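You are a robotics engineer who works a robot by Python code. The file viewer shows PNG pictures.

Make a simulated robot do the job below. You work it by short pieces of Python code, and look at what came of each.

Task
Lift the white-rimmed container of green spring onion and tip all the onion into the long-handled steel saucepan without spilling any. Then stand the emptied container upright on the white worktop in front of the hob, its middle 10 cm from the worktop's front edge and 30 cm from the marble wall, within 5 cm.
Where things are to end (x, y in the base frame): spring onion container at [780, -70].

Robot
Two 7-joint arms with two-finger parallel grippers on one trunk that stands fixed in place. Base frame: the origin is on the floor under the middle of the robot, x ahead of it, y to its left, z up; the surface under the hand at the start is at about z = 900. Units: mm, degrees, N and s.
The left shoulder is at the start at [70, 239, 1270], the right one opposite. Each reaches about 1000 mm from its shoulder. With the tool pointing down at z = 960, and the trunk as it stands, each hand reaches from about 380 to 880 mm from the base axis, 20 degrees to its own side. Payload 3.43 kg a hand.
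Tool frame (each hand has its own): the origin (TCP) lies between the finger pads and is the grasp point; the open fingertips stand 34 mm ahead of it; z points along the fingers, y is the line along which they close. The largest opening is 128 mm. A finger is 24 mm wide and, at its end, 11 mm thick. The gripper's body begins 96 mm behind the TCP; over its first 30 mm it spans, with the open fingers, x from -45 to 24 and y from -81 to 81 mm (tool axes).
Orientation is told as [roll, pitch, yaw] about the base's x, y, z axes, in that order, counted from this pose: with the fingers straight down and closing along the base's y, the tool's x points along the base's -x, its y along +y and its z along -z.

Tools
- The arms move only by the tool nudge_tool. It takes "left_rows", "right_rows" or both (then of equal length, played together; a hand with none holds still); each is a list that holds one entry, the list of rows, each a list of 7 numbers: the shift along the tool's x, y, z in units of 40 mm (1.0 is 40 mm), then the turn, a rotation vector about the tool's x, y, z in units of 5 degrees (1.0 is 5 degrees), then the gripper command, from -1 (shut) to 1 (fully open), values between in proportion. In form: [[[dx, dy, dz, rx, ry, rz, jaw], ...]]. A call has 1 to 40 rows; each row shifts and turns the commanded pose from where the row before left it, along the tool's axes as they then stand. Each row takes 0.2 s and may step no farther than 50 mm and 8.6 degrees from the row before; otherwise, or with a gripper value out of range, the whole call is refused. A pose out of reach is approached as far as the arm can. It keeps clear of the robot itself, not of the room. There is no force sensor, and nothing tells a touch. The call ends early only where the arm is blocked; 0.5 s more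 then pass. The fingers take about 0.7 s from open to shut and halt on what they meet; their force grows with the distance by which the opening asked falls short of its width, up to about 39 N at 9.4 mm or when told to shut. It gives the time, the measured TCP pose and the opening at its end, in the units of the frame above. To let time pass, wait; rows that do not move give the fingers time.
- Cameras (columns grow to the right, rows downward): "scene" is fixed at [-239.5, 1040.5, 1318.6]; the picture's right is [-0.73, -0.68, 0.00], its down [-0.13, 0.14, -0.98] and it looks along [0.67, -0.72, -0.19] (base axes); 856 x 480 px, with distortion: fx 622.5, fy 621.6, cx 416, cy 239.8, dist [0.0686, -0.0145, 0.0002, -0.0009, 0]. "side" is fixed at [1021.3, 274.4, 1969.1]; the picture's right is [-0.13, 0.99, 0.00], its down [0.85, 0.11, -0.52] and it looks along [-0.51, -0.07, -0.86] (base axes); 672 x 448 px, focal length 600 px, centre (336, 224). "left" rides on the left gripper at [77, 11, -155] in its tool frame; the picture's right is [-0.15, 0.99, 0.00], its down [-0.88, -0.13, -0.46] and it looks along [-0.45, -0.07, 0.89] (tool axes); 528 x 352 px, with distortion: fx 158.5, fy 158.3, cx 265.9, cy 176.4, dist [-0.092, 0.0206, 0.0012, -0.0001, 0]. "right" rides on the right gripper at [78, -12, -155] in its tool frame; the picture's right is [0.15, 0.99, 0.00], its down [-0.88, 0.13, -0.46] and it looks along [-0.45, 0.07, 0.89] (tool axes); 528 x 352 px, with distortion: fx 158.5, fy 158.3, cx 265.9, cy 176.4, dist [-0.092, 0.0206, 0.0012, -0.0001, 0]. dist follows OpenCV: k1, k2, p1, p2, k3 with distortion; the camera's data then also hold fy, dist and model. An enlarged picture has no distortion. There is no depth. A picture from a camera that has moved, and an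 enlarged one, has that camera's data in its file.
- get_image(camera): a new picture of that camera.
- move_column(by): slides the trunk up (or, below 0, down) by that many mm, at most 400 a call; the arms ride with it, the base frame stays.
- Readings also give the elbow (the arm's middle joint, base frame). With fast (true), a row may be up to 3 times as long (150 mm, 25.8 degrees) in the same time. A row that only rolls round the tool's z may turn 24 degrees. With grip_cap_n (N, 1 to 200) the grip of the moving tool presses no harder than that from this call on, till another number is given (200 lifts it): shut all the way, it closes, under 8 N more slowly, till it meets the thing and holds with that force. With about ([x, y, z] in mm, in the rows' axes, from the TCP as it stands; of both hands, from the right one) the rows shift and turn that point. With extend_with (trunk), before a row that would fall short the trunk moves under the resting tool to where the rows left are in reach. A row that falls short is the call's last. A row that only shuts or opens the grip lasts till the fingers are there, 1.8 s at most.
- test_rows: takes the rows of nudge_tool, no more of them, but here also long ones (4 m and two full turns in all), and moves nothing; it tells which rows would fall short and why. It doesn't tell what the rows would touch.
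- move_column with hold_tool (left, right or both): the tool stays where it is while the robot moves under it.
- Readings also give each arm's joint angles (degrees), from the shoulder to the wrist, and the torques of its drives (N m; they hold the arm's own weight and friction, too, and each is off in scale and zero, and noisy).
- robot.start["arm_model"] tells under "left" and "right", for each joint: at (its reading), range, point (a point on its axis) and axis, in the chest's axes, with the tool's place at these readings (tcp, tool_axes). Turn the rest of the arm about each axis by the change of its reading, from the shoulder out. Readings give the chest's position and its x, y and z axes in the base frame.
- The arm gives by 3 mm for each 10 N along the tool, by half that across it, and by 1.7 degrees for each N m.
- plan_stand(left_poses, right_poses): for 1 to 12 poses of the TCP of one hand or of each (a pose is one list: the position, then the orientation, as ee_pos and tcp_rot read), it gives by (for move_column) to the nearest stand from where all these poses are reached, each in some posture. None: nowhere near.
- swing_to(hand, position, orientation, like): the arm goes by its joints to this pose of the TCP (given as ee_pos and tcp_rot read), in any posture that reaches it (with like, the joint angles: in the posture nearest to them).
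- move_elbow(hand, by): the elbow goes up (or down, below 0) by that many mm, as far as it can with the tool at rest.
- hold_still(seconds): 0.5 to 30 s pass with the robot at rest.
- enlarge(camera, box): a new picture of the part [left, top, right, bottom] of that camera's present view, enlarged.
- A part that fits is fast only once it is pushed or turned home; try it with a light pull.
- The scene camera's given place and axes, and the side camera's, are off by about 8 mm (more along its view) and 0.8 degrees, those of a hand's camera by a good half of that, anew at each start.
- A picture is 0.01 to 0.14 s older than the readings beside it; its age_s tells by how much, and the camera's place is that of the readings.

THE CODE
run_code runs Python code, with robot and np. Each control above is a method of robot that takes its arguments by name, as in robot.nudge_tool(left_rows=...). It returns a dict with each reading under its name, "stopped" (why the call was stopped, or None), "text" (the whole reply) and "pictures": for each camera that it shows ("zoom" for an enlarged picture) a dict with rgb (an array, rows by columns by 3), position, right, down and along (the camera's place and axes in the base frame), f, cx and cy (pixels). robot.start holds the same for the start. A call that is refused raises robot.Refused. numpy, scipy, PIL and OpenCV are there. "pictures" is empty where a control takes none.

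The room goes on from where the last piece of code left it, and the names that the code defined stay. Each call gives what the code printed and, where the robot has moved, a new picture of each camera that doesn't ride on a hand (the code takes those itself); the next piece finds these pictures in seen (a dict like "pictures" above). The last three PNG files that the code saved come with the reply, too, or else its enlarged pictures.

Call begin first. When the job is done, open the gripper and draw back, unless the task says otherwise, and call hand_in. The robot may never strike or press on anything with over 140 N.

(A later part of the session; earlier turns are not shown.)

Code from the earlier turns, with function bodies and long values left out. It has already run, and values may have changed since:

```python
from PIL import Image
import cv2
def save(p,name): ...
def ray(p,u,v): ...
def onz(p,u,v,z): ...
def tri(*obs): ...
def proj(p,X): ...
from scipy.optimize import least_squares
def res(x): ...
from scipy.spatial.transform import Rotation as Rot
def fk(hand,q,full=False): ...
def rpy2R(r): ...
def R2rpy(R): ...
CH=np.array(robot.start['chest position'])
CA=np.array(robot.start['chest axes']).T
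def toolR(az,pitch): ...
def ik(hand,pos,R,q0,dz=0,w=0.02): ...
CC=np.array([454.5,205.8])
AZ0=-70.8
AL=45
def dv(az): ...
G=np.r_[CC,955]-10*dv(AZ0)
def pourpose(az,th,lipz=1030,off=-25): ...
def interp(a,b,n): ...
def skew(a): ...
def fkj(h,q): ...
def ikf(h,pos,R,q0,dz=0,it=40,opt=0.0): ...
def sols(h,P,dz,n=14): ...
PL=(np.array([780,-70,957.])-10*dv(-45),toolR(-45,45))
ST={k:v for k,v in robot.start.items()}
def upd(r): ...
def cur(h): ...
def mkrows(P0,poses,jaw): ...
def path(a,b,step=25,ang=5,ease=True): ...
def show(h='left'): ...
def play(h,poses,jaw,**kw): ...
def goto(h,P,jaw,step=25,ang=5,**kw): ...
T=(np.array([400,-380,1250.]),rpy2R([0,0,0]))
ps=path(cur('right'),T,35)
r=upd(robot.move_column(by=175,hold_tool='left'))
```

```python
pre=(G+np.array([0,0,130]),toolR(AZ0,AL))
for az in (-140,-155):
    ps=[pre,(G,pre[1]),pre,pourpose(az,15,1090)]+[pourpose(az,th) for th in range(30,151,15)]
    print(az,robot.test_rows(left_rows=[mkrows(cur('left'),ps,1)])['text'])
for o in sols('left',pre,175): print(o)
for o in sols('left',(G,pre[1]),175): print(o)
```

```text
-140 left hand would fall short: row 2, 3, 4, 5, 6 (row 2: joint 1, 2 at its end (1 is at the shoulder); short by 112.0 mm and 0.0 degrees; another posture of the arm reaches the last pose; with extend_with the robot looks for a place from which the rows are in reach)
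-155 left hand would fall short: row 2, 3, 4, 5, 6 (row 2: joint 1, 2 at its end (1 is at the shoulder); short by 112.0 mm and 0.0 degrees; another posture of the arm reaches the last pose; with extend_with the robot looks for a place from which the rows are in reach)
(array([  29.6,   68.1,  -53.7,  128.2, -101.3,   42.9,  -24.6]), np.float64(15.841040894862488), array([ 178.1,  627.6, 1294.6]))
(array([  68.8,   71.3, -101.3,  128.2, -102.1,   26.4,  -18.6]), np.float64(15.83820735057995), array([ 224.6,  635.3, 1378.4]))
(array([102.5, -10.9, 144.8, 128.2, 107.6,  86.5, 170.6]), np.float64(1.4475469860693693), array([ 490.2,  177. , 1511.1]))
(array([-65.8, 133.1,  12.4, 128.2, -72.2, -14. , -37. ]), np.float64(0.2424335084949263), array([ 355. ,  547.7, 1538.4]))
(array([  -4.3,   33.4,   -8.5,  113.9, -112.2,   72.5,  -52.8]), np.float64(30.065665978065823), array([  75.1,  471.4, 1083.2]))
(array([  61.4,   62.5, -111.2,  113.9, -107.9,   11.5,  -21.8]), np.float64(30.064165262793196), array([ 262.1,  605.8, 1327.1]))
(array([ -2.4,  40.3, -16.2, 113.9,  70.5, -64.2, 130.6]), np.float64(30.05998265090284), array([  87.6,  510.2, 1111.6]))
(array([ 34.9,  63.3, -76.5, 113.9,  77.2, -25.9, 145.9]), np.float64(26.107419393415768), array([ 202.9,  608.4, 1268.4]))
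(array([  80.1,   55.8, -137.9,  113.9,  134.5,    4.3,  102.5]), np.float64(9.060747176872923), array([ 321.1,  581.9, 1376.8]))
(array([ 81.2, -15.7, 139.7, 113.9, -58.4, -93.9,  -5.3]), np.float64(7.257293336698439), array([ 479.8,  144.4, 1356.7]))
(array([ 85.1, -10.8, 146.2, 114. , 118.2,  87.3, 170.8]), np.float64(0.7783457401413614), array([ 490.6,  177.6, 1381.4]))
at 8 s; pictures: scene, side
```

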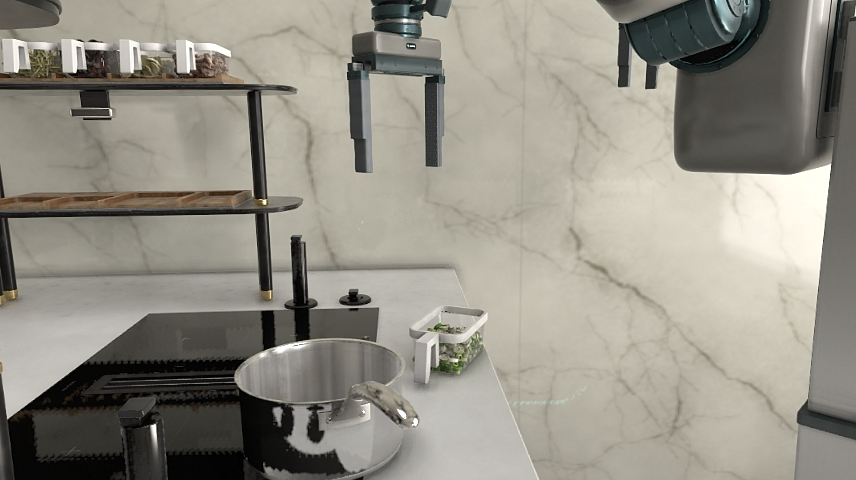

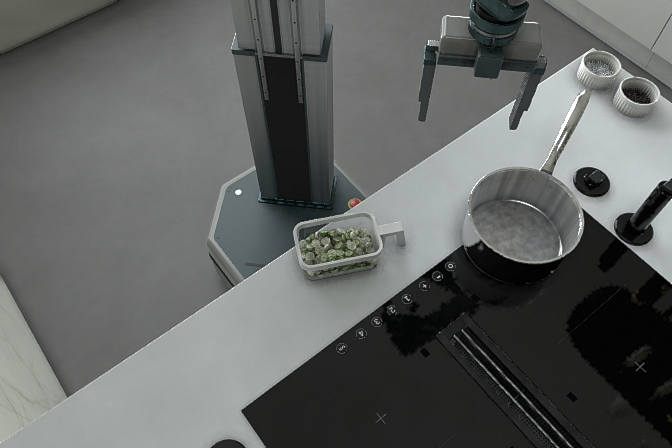

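```python
pre=(G+np.array([0,0,140])-30*dv(AZ0),toolR(AZ0,AL+5))
qt,e,m,el=ikf('left',*pre,[30,65,-55,128,79,-43,150],175);print(qt,e,m,el)
q0=np.array(ST['left_joint angles'])
lo=1e9
for s in np.linspace(0,1,9):
    p,R,J,P=fkj('left',q0+(qt-q0)*s);print(CA@p+CH+[0,0,175],CA@P[3]+CH+[0,0,175],CA@P[5]+CH+[0,0,175]);lo=min(lo,(CA@p+CH)[2]+175)
if lo>1080:
    r=upd(robot.swing_to(hand='left',position=list(map(float,pre[0])),orientation=list(map(float,R2rpy(pre[1]))),like=list(map(float,qt))));show()
    l1=robot.get_image(camera='left')['pictures']['left'];Image.fromarray(l1['rgb']).resize((1056,704),Image.LANCZOS).save('l.png')
```

```text
[ 31.4  71.7 -53.4 130.   79.8 -47.2 156.5] 0.0551520173323763 14.03551573168835 [ 169.8  638.5 1319.4]
[ 381.9  402.1 1290.3] [ 144.5  622.2 1626.5] [ 381.3  402.5 1526.3]
[ 385.8  413.8 1266.5] [ 121.9  640.6 1591. ] [ 373.7  433.4 1501.4]
[ 390.6  416.7 1239.5] [ 106.2  654.5 1551.6] [ 367.5  455.5 1471.2]
[ 397.   410.2 1210.7] [  98.   663.7 1509.7] [ 364.1  468.  1437.1]
[ 405.1  393.9 1181.7] [  97.7  668.1 1466.9] [ 364.1  470.4 1401.2]
[ 414.7  368.  1154.4] [ 105.2  667.6 1424.9] [ 367.5  462.7 1365.4]
[ 424.8  333.4 1130.2] [ 120.2  662.4 1385.4] [ 374.   445.4 1331.6]
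[ 434.2  291.3 1110.2] [ 142.1  652.6 1349.8] [ 382.4  419.6 1301.4]
[ 441.3  243.6 1095. ] [ 169.8  638.5 1319.4] [ 391.5  386.8 1275.8]
t 11.8 stopped None pos [443.6, 242.9, 1094.5] rot [0.1, 39.9, 109.2] w 128.0 
 q [30.3, 71.6, -52.3, 130.1, 79.5, -47.5, 156.5] elbow [165.8, 638.8, 1318.7] chest [3.7, -0.1, 1446.0] 
 tq [10.66, 14.74, 7.71, 4.68, 0.37, 0.74, -0.22]
at 12 s; pictures: scene, side, l.png
```

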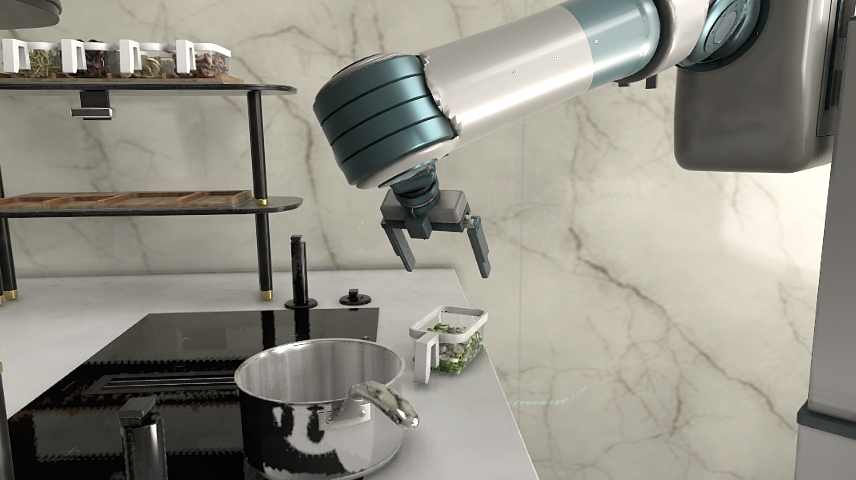

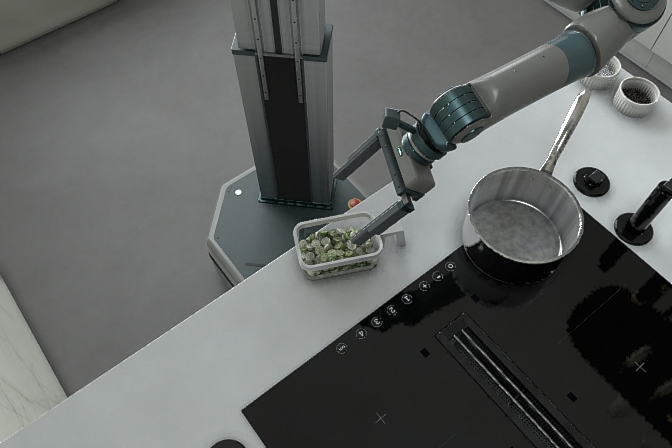

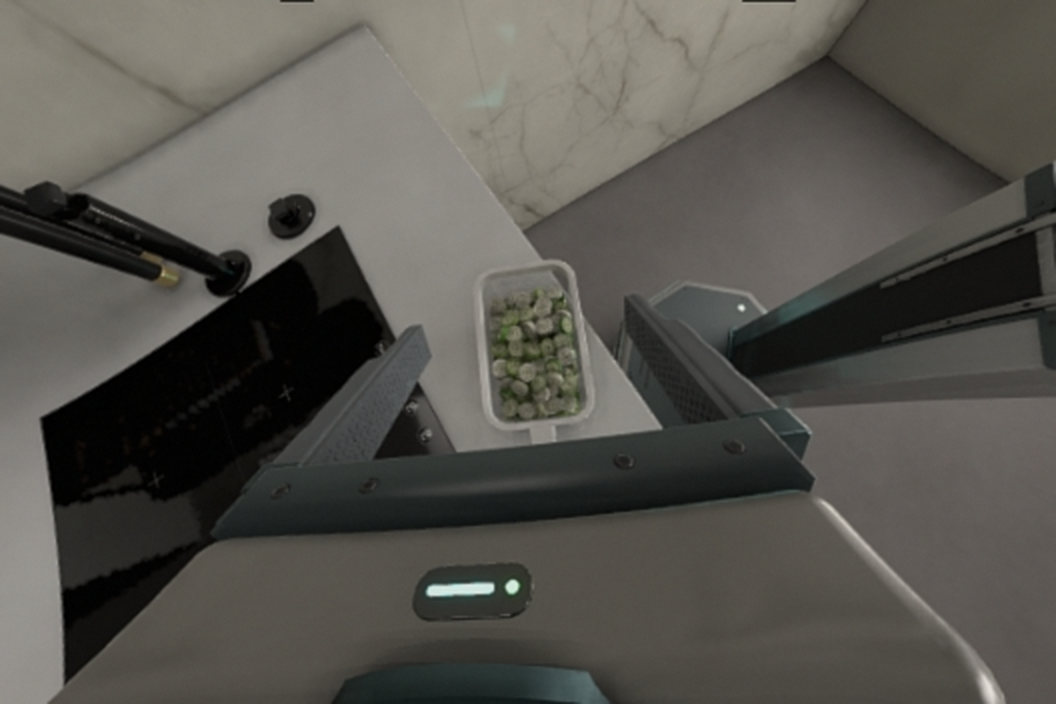

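```python
def rrect(c,az,z,L=161,W=106,r=18):
    d=dv(az);n=np.array([-d[1],d[0],0]);pts=[]
    for k,(sx,sy) in enumerate([(1,1),(-1,1),(-1,-1),(1,-1)]):
        for a in np.linspace(k*90,k*90+90,7):
            pts.append(np.r_[c[:2],z]+d*(sx*(L/2-r)+r*np.cos(np.radians(a)))+n*(sy*(W/2-r)+r*np.sin(np.radians(a))))
    return np.array(pts)
def overlay(p,curves,name,sc=2):
    im=cv2.resize(np.ascontiguousarray(p['rgb']),None,fx=sc,fy=sc,interpolation=cv2.INTER_CUBIC)
    for c in curves:
        P=(proj(p,c)+0.0)*sc
        cv2.polylines(im,[np.round(P*16).astype(np.int32)],True,(255,0,0),1,cv2.LINE_AA,4)
    Image.fromarray(im).save(name)
zl=robot.enlarge(camera='left',box=[180,110,360,230])['pictures']['zoom']
overlay(zl,[rrect(CC,AZ0,967)],'o.png')
print('corner',onz(l1,366/2,25/2,900),'wall',onz(l1,80/2,185/2,900),'edge',onz(l1,524/2,232/2,900),onz(l1,660/2,426/2,900),'hob',onz(l1,339/2,226/2,903),'knob',onz(l1,291/2,216/2,905))
pre2=(G+np.array([0,0,90]),toolR(AZ0,AL))
for az in (-125,-140,-155,-170):
    ps=[pre2,(G,pre2[1]),(G+[0,0,130],pre2[1]),pourpose(az,15,1090)]+[pourpose(az,th) for th in range(30,151,15)]
    print(az,robot.test_rows(left_rows=[mkrows(cur('left'),ps,1)])['text'])
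```

```text
corner [ 920.7 -354.6  900. ] wall [1347.6   64.   900. ] edge [516.   49.4 900. ] [312.6 258.5 900. ] hob [787.3  78.3 903. ] knob [876.9  72.1 905. ]
-125 every row is in reach
-140 every row is in reach
-155 every row is in reach
-170 every row is in reach
at 12 s; pictures: scene, side, o.png
```

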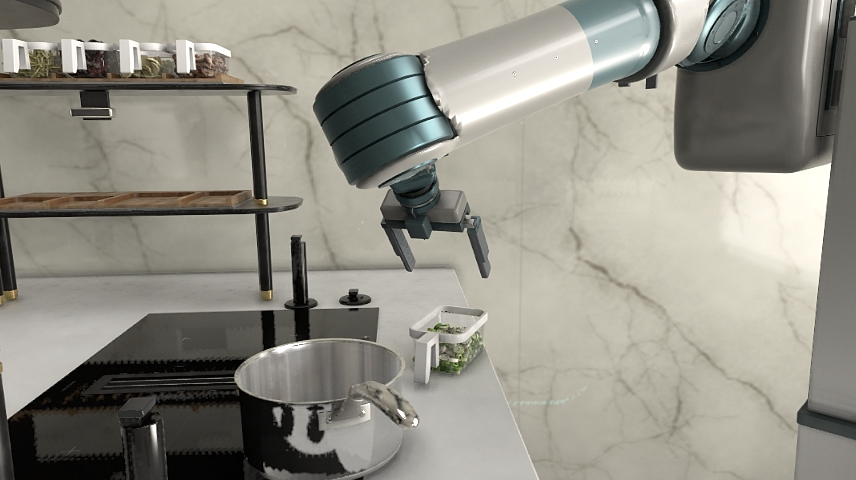

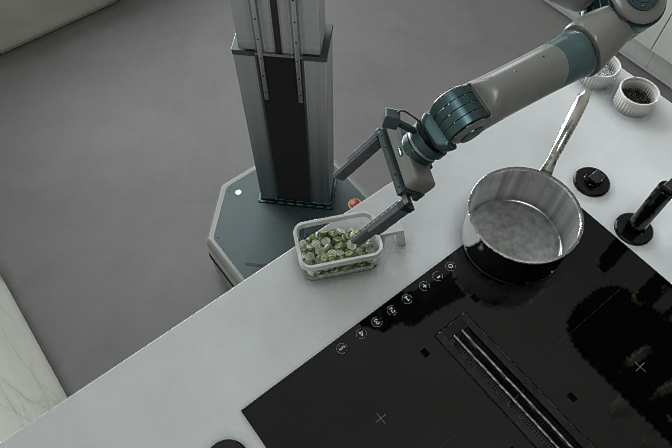

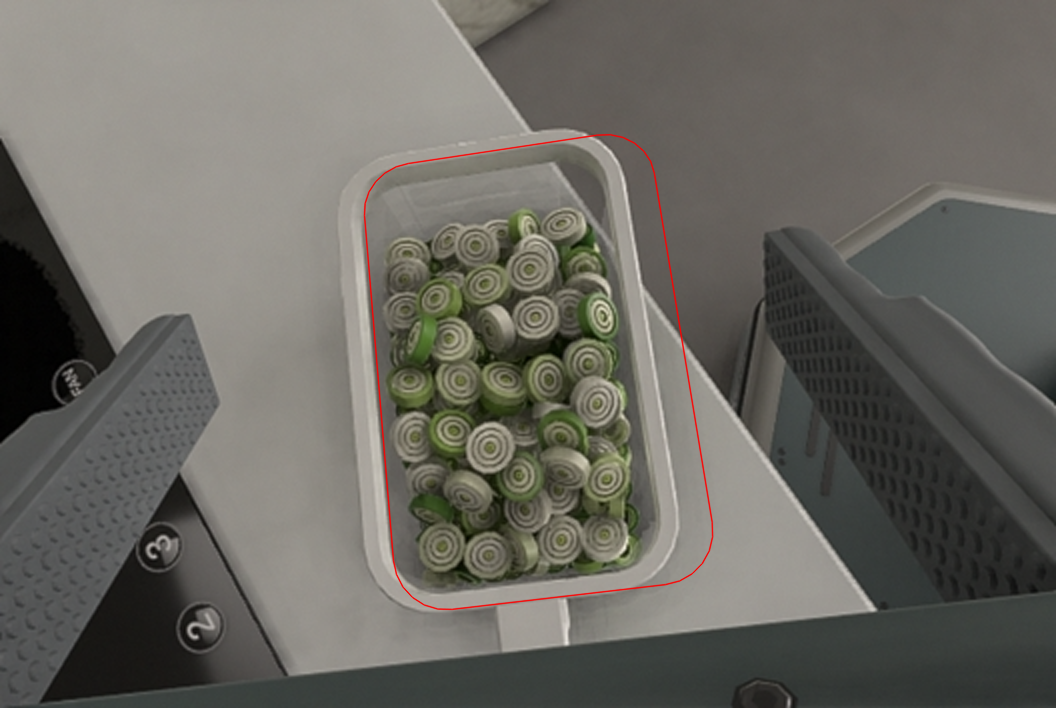

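```python
def tips(P,w=128):
    return np.array([P[0]+P[1]@np.array([x,y*w/2,34]) for y in(-1,1) for x in (12,-12)])
Pc=cur('left');print(proj(zl,tips(Pc))/1*2, 'observed (190,315),(219,403),(765,235),(766,330)')
outer=np.array([(339,215),(352,178),(385,154),(480,140),(565,128),(598,137),(622,170),(645,300),(665,420),(679,520),(668,570),(630,592),(530,602),(430,611),(390,595),(367,550),(352,380)])/2
def fitrim(obs,x0,free=(0,1,2),L=161,W=106):
    x0=np.array(x0,float)
    def f(v):
        x=x0.copy();x[list(free)]=v;out=[]
        c=rrect(x[:2],x[2],x[3],x[4],x[5],x[6]);c=np.vstack([c,c[:1]])
        for p,pts in obs:
            P=proj(p,c);A=P[:-1];B=P[1:]-A
            for q in pts:
                t=np.clip(((q-A)*B).sum(1)/((B*B).sum(1)+1e-9),0,1);out.append(np.linalg.norm(A+B*t[:,None]-q,axis=1).min())
        return np.array(out)
    s=least_squares(f,x0[list(free)]);x=x0.copy();x[list(free)]=s.x;return x,s.fun
print(fitrim([(zl,outer)],[460,205,-70,967,161,106,22],free=(0,1,2,4,5,6)))
zs=robot.enlarge(camera='side',box=[280,120,460,290])['pictures']['zoom']
zc=robot.enlarge(camera='scene',box=[360,200,540,390])['pictures']['zoom']
overlay(zs,[tips(Pc)[:2],tips(Pc)[2:]],'o1.png');overlay(zc,[tips(Pc)[:2],tips(Pc)[2:]],'o2.png')
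```

```text
[[217.2 309.3]
 [246.  400.9]
 [780.1 230.3]
 [780.6 329.9]] observed (190,315),(219,403),(765,235),(766,330)
(array([464. , 207. , -70.5, 967. , 166.9, 104.7,  22.1]), array([0.4, 0. , 0.7, 0.2, 0.2, 0.3, 0.6, 0. , 0.2, 0.6, 1.6, 1.1, 0.4,
       1.3, 1.2, 0.2, 0.6]))
at 12 s; pictures: o1.png, o2.png
```

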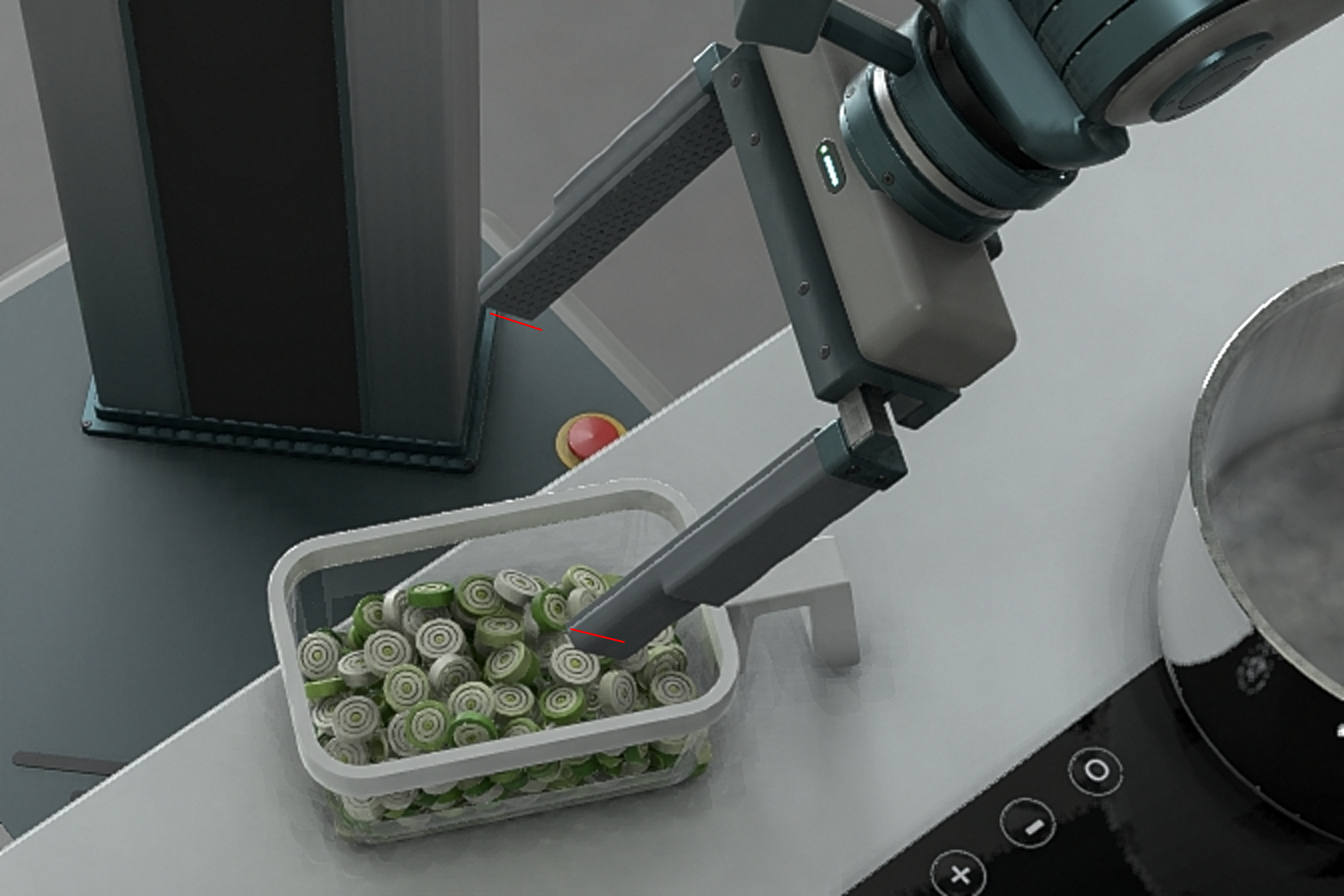

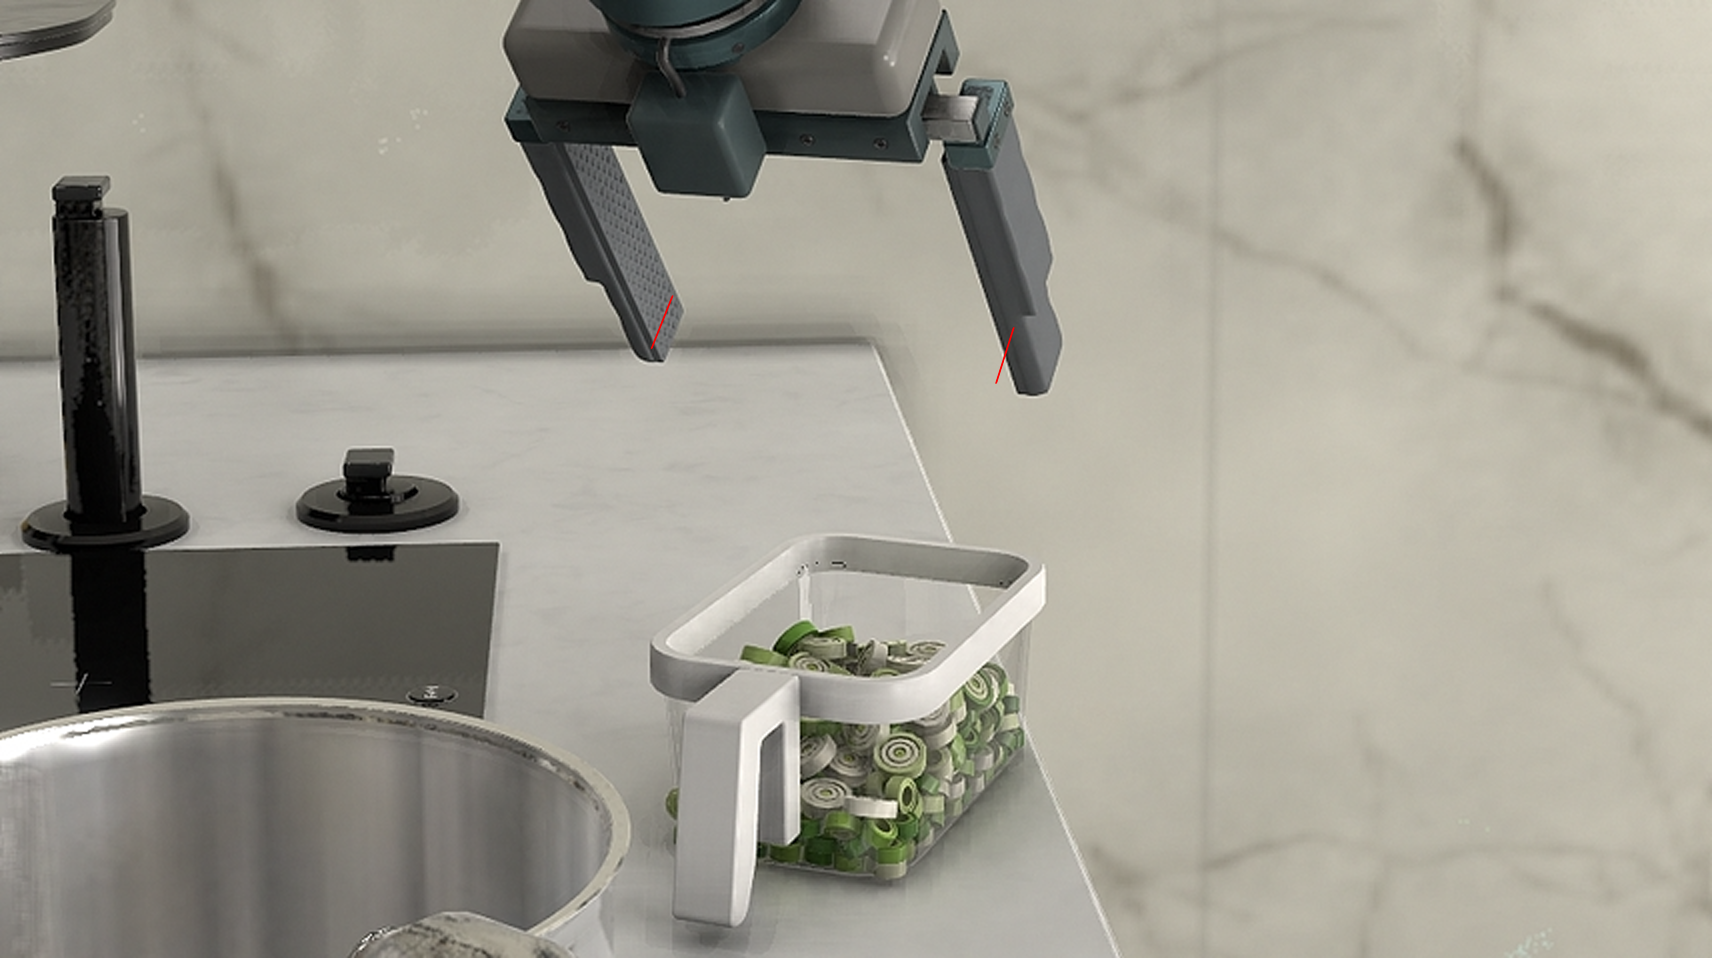

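```python
CC=np.array([458.5,207]);AZ0=-70.6
G=np.r_[CC,956]-8*dv(AZ0);RG=toolR(AZ0,AL)
goto('left',(G+[0,0,52],RG),1,step=15);show()
def snap(cam,box,name=None):
    p=robot.enlarge(camera=cam,box=box)['pictures']['zoom']
    if name: save(p,name)
    return p
zl=snap('left',[180,100,360,220],'a.png');zs=snap('side',[280,160,460,290],'b.png');zc=snap('scene',[360,240,540,390],'c.png')
```

```text
t 14.7 stopped None pos [454.8, 215.8, 1007.5] rot [-0.1, 45.1, 109.4] w 128.0 
 q [24.4, 64.2, -56.9, 120.5, 75.8, -37.1, 148.8] elbow [175.7, 612.4, 1259.1] chest [3.9, -0.5, 1444.6] 
 tq [11.24, 14.79, 7.28, 5.59, 0.32, 0.61, -0.12]
at 15 s; pictures: scene, side, a.png, b.png, c.png
```

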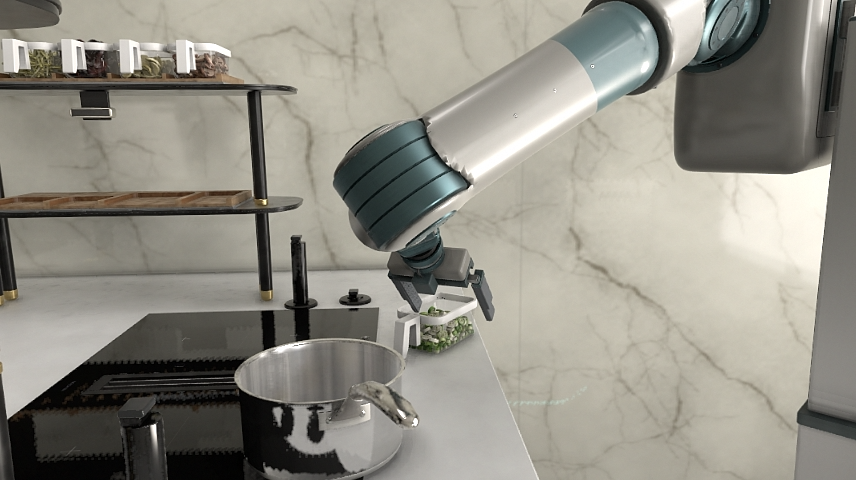

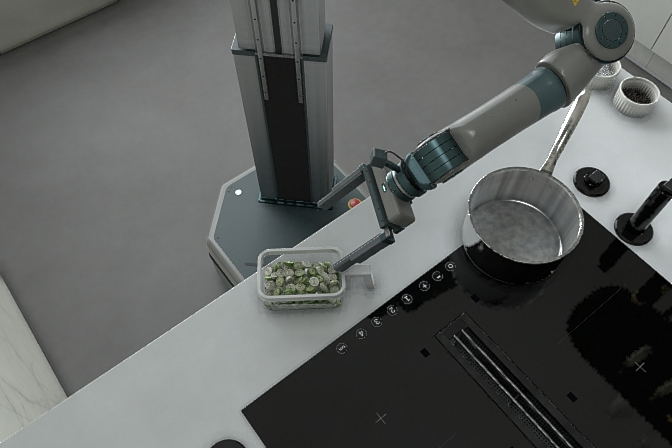

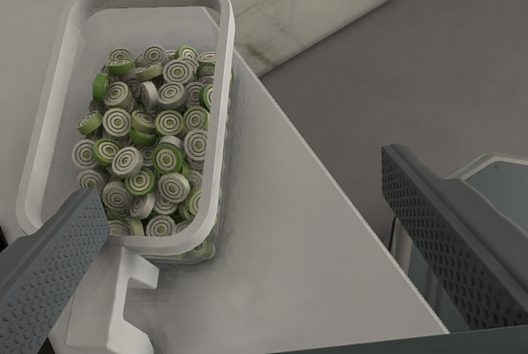

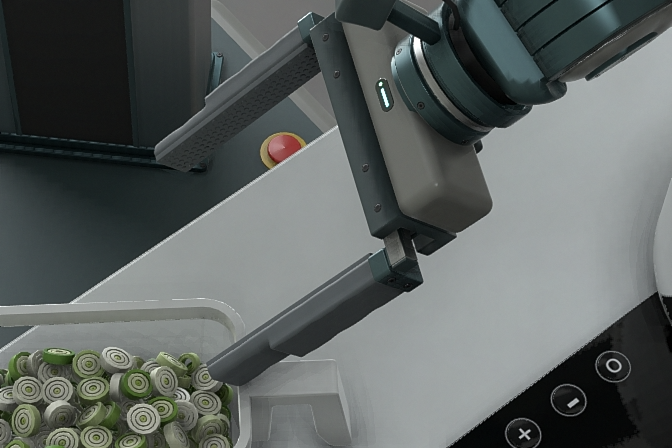

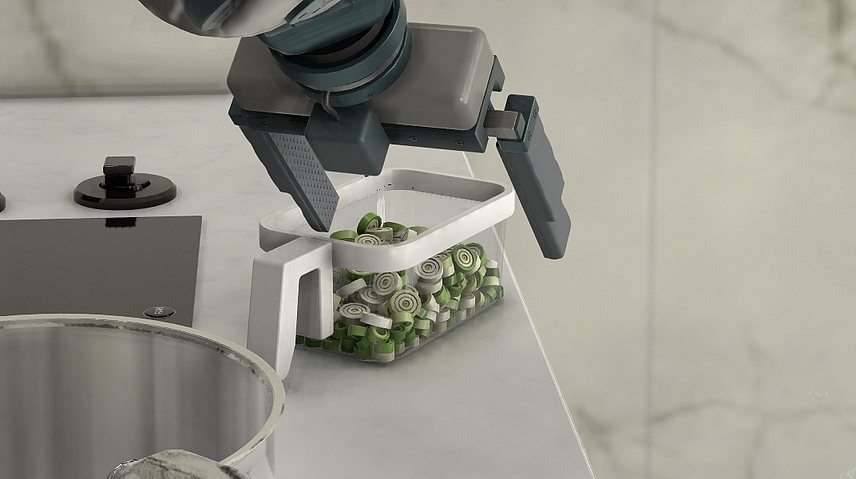

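```python
P=cur('left')
goto('left',(P[0]+[0,0,70],P[1]),1,step=15);show()
upd(robot.hold_still(seconds=1.5))
zl=snap('left',[130,90,340,230],'a.png');zs=snap('side',[230,215,400,330],'b.png');zc=snap('scene',[370,270,510,385],'c.png')
```

```text
t 16.6 stopped None pos [454.2, 214.7, 1078.8] rot [-0.1, 45.1, 109.5] w 128.0 
 q [28.5, 67.9, -53.2, 127.9, 77.7, -42.4, 155.5] elbow [173.8, 625.3, 1290.8] chest [3.9, -0.4, 1444.6] 
 tq [12.54, 14.18, 7.43, 4.86, 0.45, 0.84, -0.19]
at 18 s; pictures: scene, side, a.png, b.png, c.png
```

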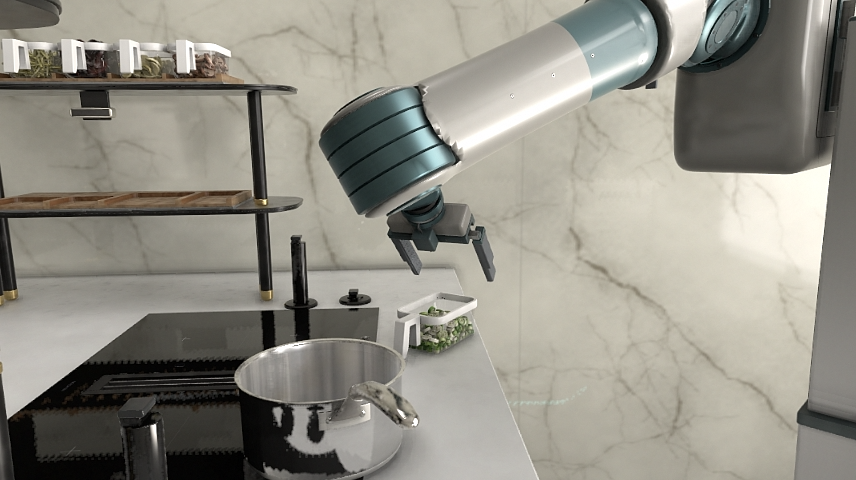

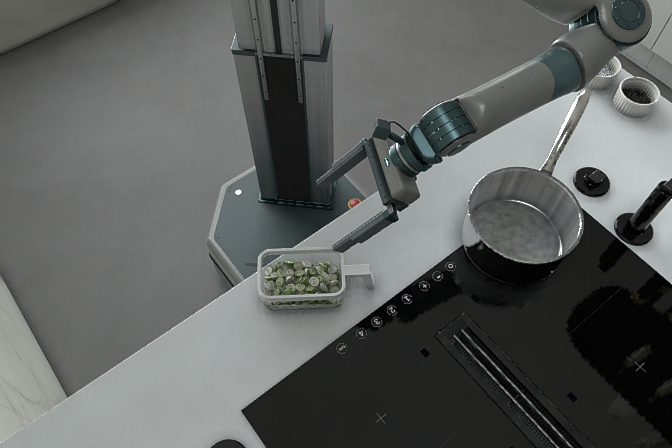

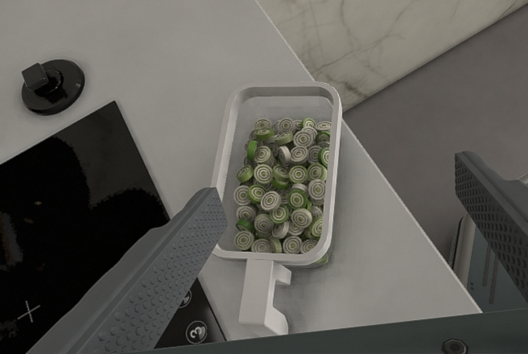

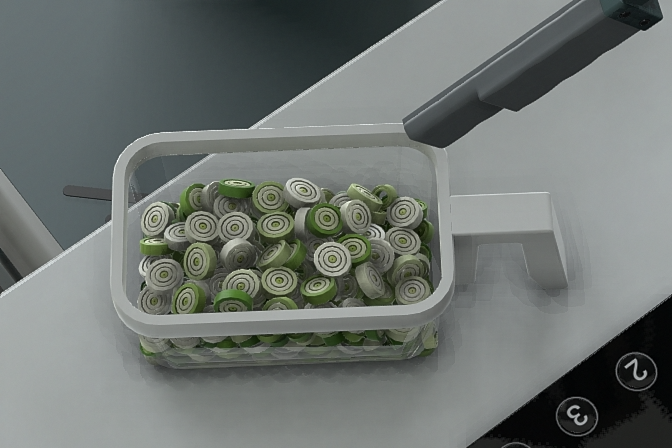

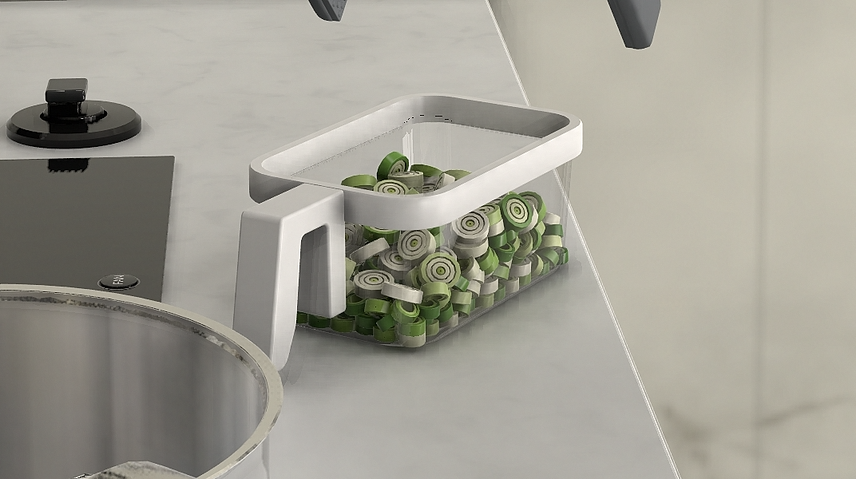

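```python
ps_=np.array([(112,200),(114,165),(128,143),(155,132),(250,128),(380,124),(446,160),(450,200),(454,270),(445,296),(420,308),(300,311),(160,315),(130,308),(113,285)])
x,f=fitrim([(zs,ps_)],[530,140,-82,967,161,106,22],free=(0,1,2,4,5));print(x,f)
pl_=np.array([(226,103),(234,88),(250,83),(290,82),(320,83),(337,92),(342,110),(338,170),(331,240),(324,258),(305,266),(280,263),(230,257),(216,170)])
x2,f=fitrim([(zl,pl_)],[530,140,-82,967,161,106,22],free=(0,1,2,4,5));print(x2,f)
print(tri((zs,548,193),(zc,281,219)),tri((zs,554,230),(zc,243,211)))
CC=x[:2]+[4,1.5];AZ0=(x[2]+x2[2])/2
G=np.r_[CC,956]-8*dv(AZ0);RG=toolR(AZ0,AL);print(CC,AZ0)
for az in (-140,-155):
    ps=[(G+[0,0,110],RG),(G,RG),(G+[0,0,130],RG),pourpose(az,15,1090)]+[pourpose(az,th) for th in range(30,151,15)]
    print(az,robot.test_rows(left_rows=[mkrows(cur('left'),ps,1)])['text'])
```

```text
[531.4 145.9 -80.8 967.  162.2  98.8  22. ] [1.  1.4 0.4 0.5 0.1 0.4 2.7 0.9 0.8 3.4 1.  0.9 1.1 1.3 1.8]
[544.1 148.3 -80.1 967.  166.9 107.7  22. ] [0.6 2.1 0.6 0.7 0.8 2.4 0.2 0.5 0.6 2.1 2.3 0.1 3.7 2. ]
(array([501.8, 270.9, 966.5]), [0.1, 0.1]) (array([520.9, 275.3, 966.7]), [0.4, 0.4])
[535.4 147.4] -80.44673576263847
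-140 every row is in reach
-155 every row is in reach
at 18 s; pictures: scene, side
```

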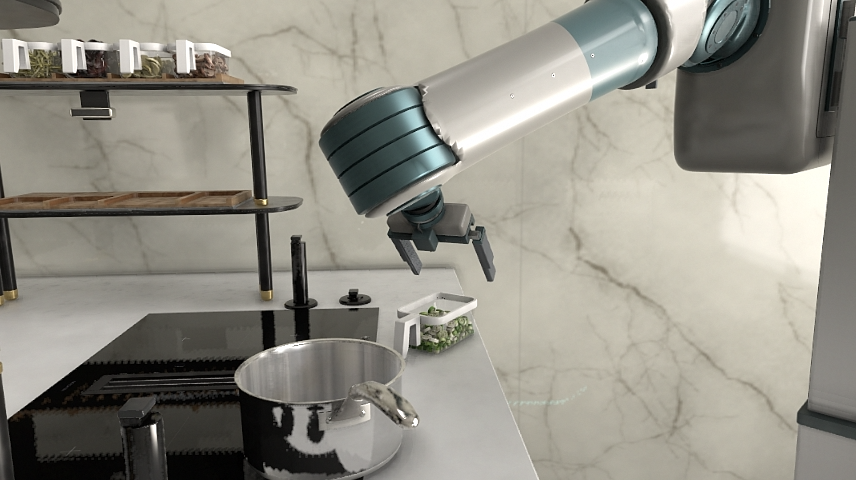

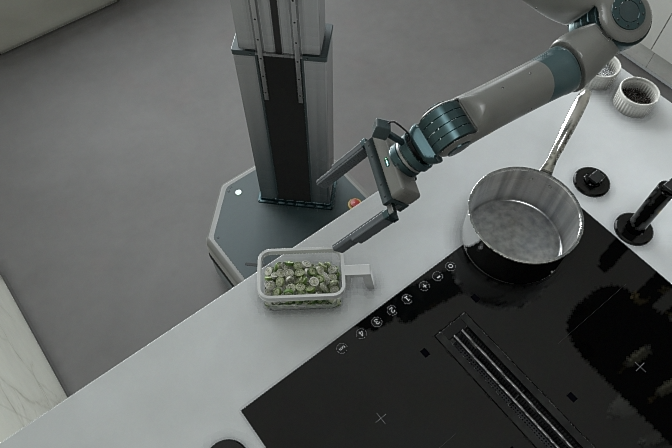

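```python
goto('left',(G+[0,0,115],RG),1,step=25)
goto('left',(G+[0,0,58],RG),1,step=15);show()
zl=snap('left',[180,90,360,220],'a.png');zs=snap('side',[230,190,420,330],'b.png');zc=snap('scene',[360,240,540,385],'c.png')
```

```text
t 21.4 stopped None pos [535.2, 154.9, 1014.8] rot [-0.1, 44.9, 99.4] w 128.0 
 q [36.1, 50.2, -57.6, 107.1, 85.3, -51.0, 136.2] elbow [258.6, 550.8, 1214.5] chest [4.4, -0.4, 1446.1] 
 tq [16.6, 9.5, 7.79, 5.26, 0.49, 0.64, -0.09]
at 21 s; pictures: scene, side, a.png, b.png, c.png
```

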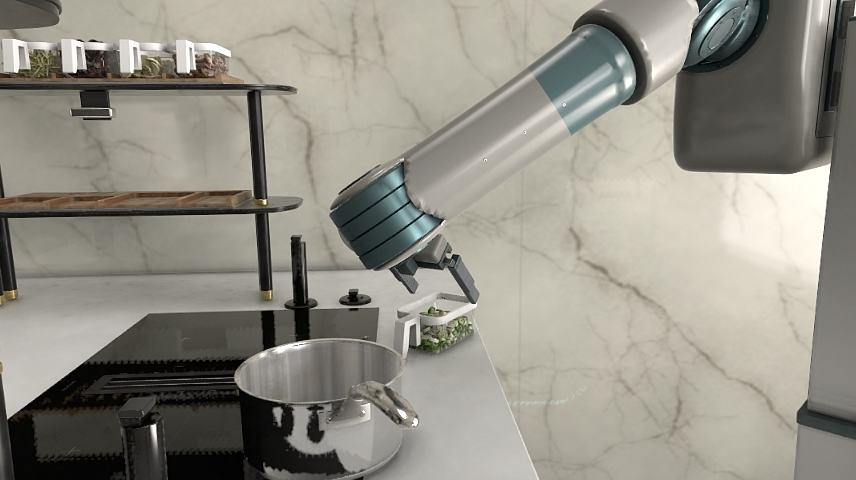

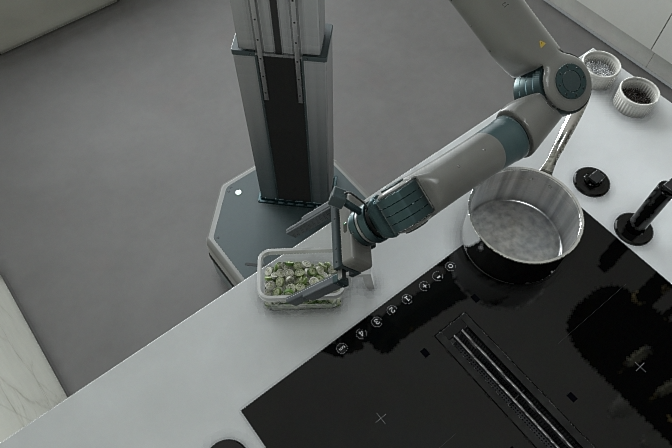

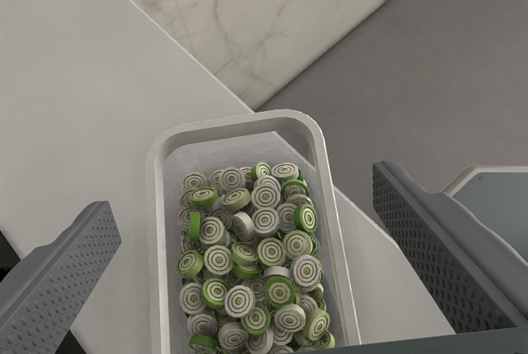

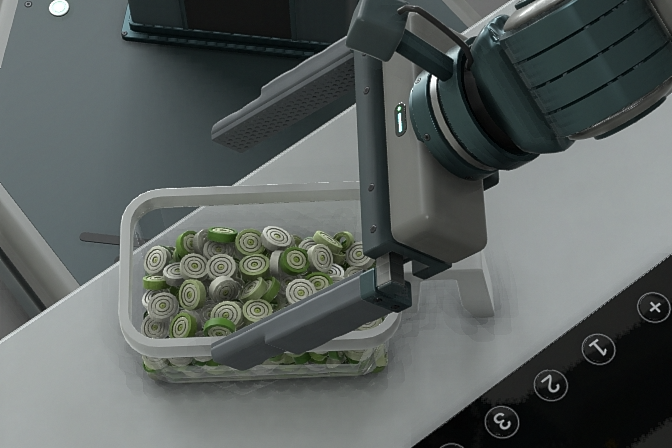

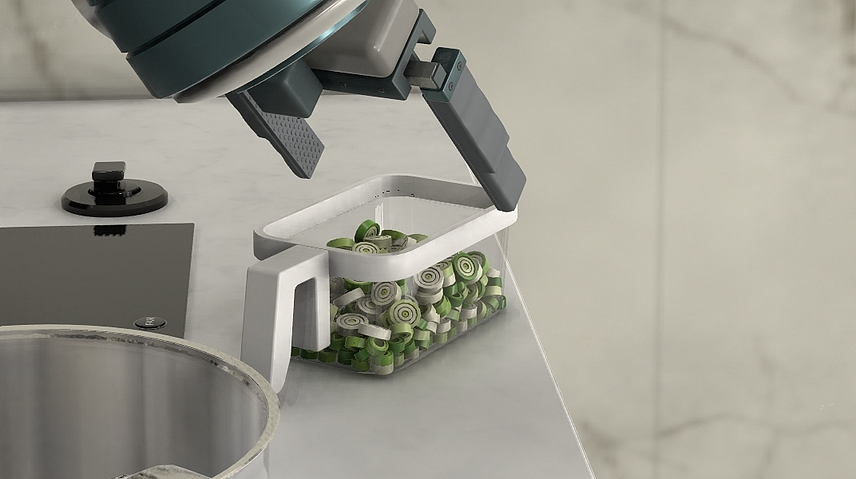

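```python
goto('left',(G,RG),1,step=10);show()
zl=snap('left',[160,60,380,220],'a.png');zs=snap('side',[230,200,420,340],'b.png');zc=snap('scene',[360,240,540,385],'c.png')
```

```text
t 23.5 stopped None pos [532.4, 156.3, 955.1] rot [0.6, 45.1, 100.2] w 128.0 
 q [32.0, 47.4, -58.2, 100.2, 86.0, -47.7, 129.1] elbow [251.1, 536.4, 1192.5] chest [4.3, -0.4, 1446.1] 
 tq [16.38, 9.48, 7.82, 5.71, 0.6, 0.46, -0.14]
at 24 s; pictures: scene, side, a.png, b.png, c.png
```

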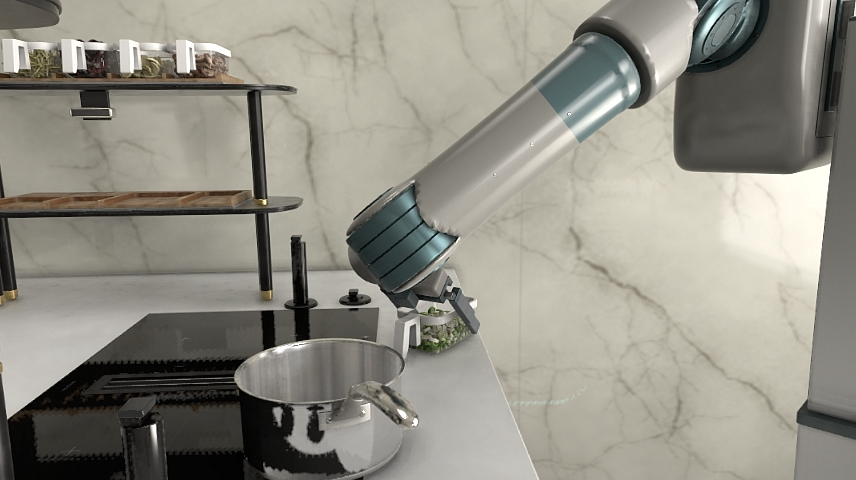

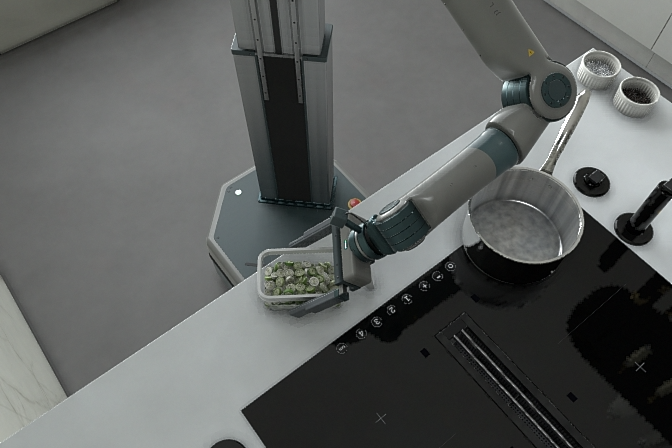

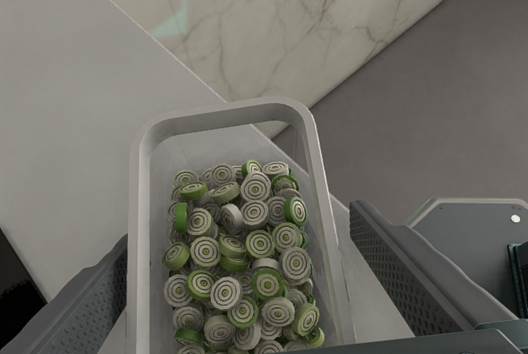

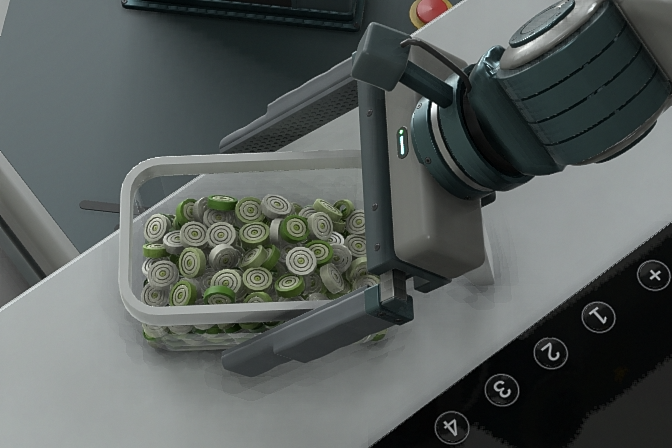

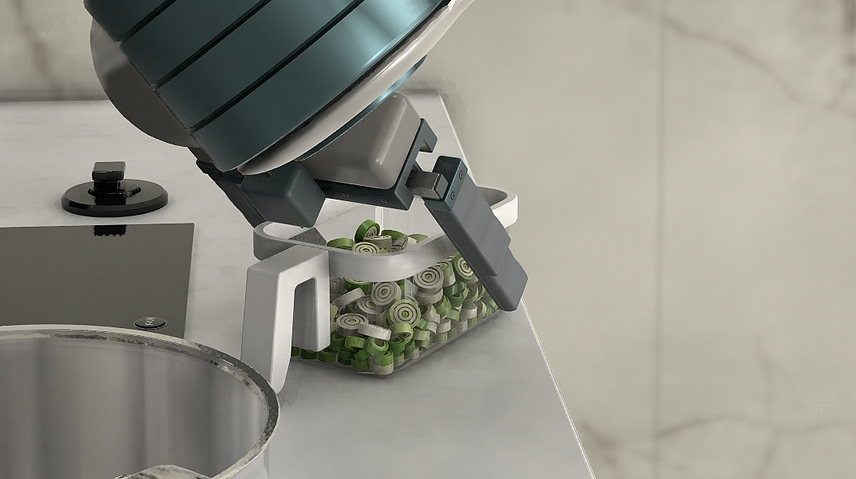

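```python
goto('left',(G+[1,0,0],RG),1,step=10);show()
r=upd(robot.nudge_tool(left_rows=[[[0,0,0,0,0,0,j] for j in (0.85,0.75,0.67,0.6,0.53,0.45,0.3,-1,-1)]],grip_cap_n=35));show()
GP=cur('left')
zl=snap('left',[160,60,380,220],'a.png');zs=snap('side',[230,200,420,340],'b.png');zc=snap('scene',[360,240,540,385],'c.png')
```

```text
t 24.1 stopped None pos [534.7, 154.9, 955.0] rot [0.1, 44.9, 99.5] w 128.0 
 q [32.5, 47.1, -58.4, 99.9, 85.9, -48.2, 128.8] elbow [251.3, 535.9, 1192.6] chest [4.4, -0.5, 1446.1] 
 tq [17.59, 9.35, 7.59, 5.53, 0.65, 0.43, -0.22]
t 26.9 stopped None pos [534.7, 154.4, 955.3] rot [-0.1, 44.9, 99.3] w 103.0 
 q [32.4, 47.1, -58.3, 99.9, 85.8, -48.0, 128.7] elbow [251.0, 535.1, 1191.8] chest [4.2, -0.5, 1446.1] 
 tq [17.48, 10.21, 7.89, 5.95, 0.64, 0.62, -0.17]
at 27 s; pictures: scene, side, a.png, b.png, c.png
```

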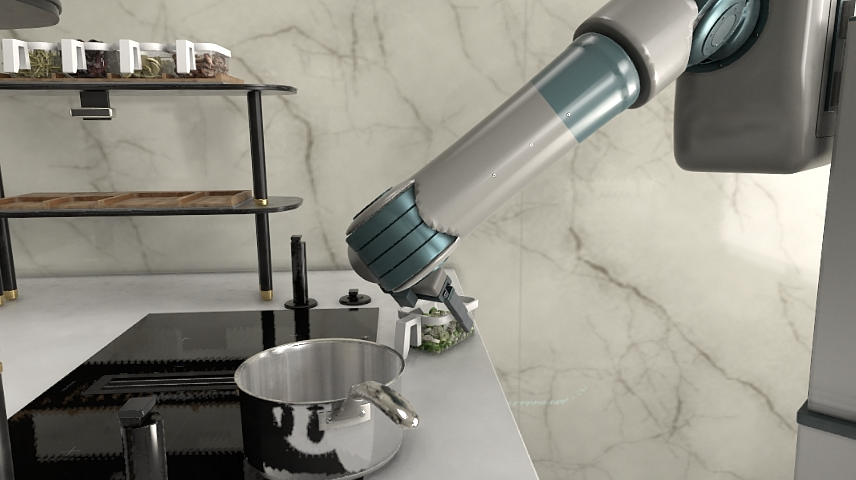

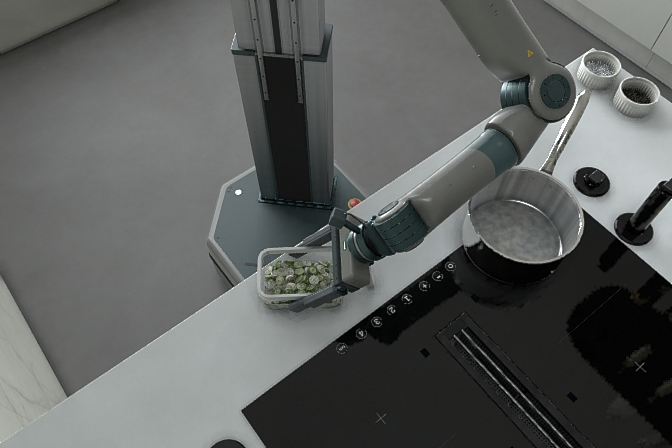

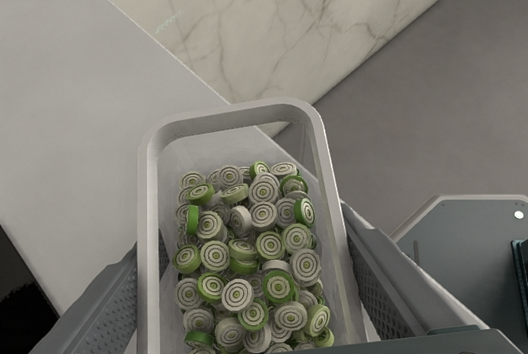

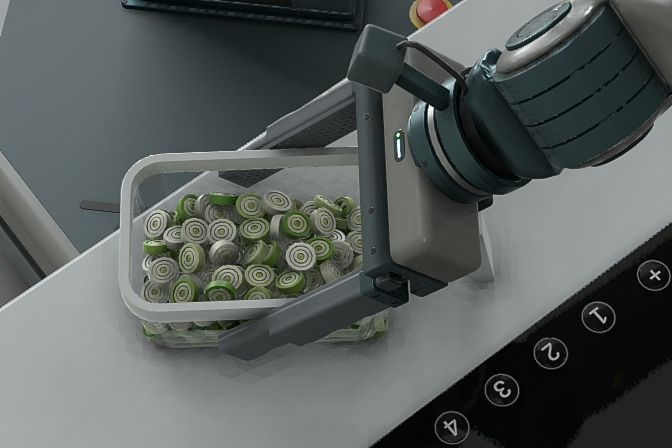

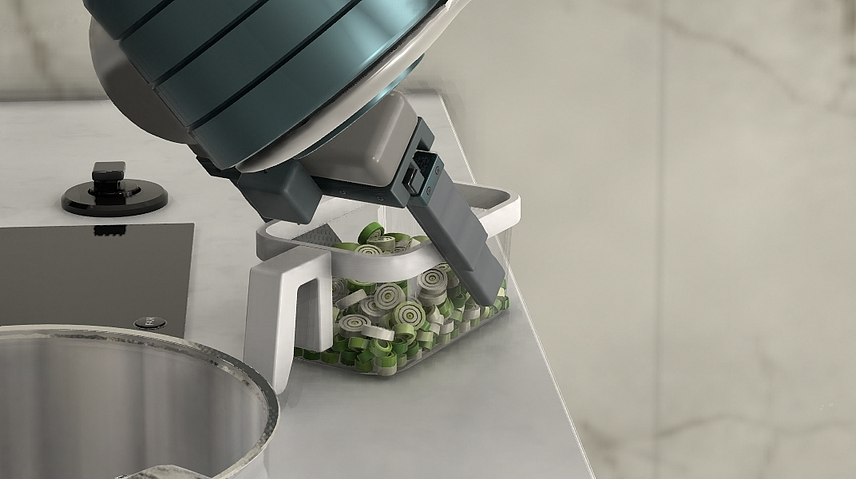

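```python
ref=zl
goto('left',(GP[0]+[0,0,30],GP[1]),-1,step=10);show()
zl=snap('left',[160,60,380,220])
print('diff',np.abs(zl['rgb'][100:340,150:340].astype(int)-ref['rgb'][100:340,150:340]).mean())
Image.fromarray(np.hstack([ref['rgb'],zl['rgb']])).save('a.png')
zc=snap('scene',[360,240,540,385],'c.png')
```

```text
t 28.4 stopped None pos [535.7, 156.2, 986.5] rot [-0.1, 44.9, 99.3] w 103.0 
 q [34.1, 48.6, -57.5, 103.7, 85.3, -49.9, 132.6] elbow [256.3, 544.1, 1206.9] chest [4.7, -0.3, 1446.1] 
 tq [18.95, 9.77, 8.43, 6.88, 0.9, 0.76, -0.21]
diff 8.550197368421053
at 28 s; pictures: scene, side, a.png, c.png
```

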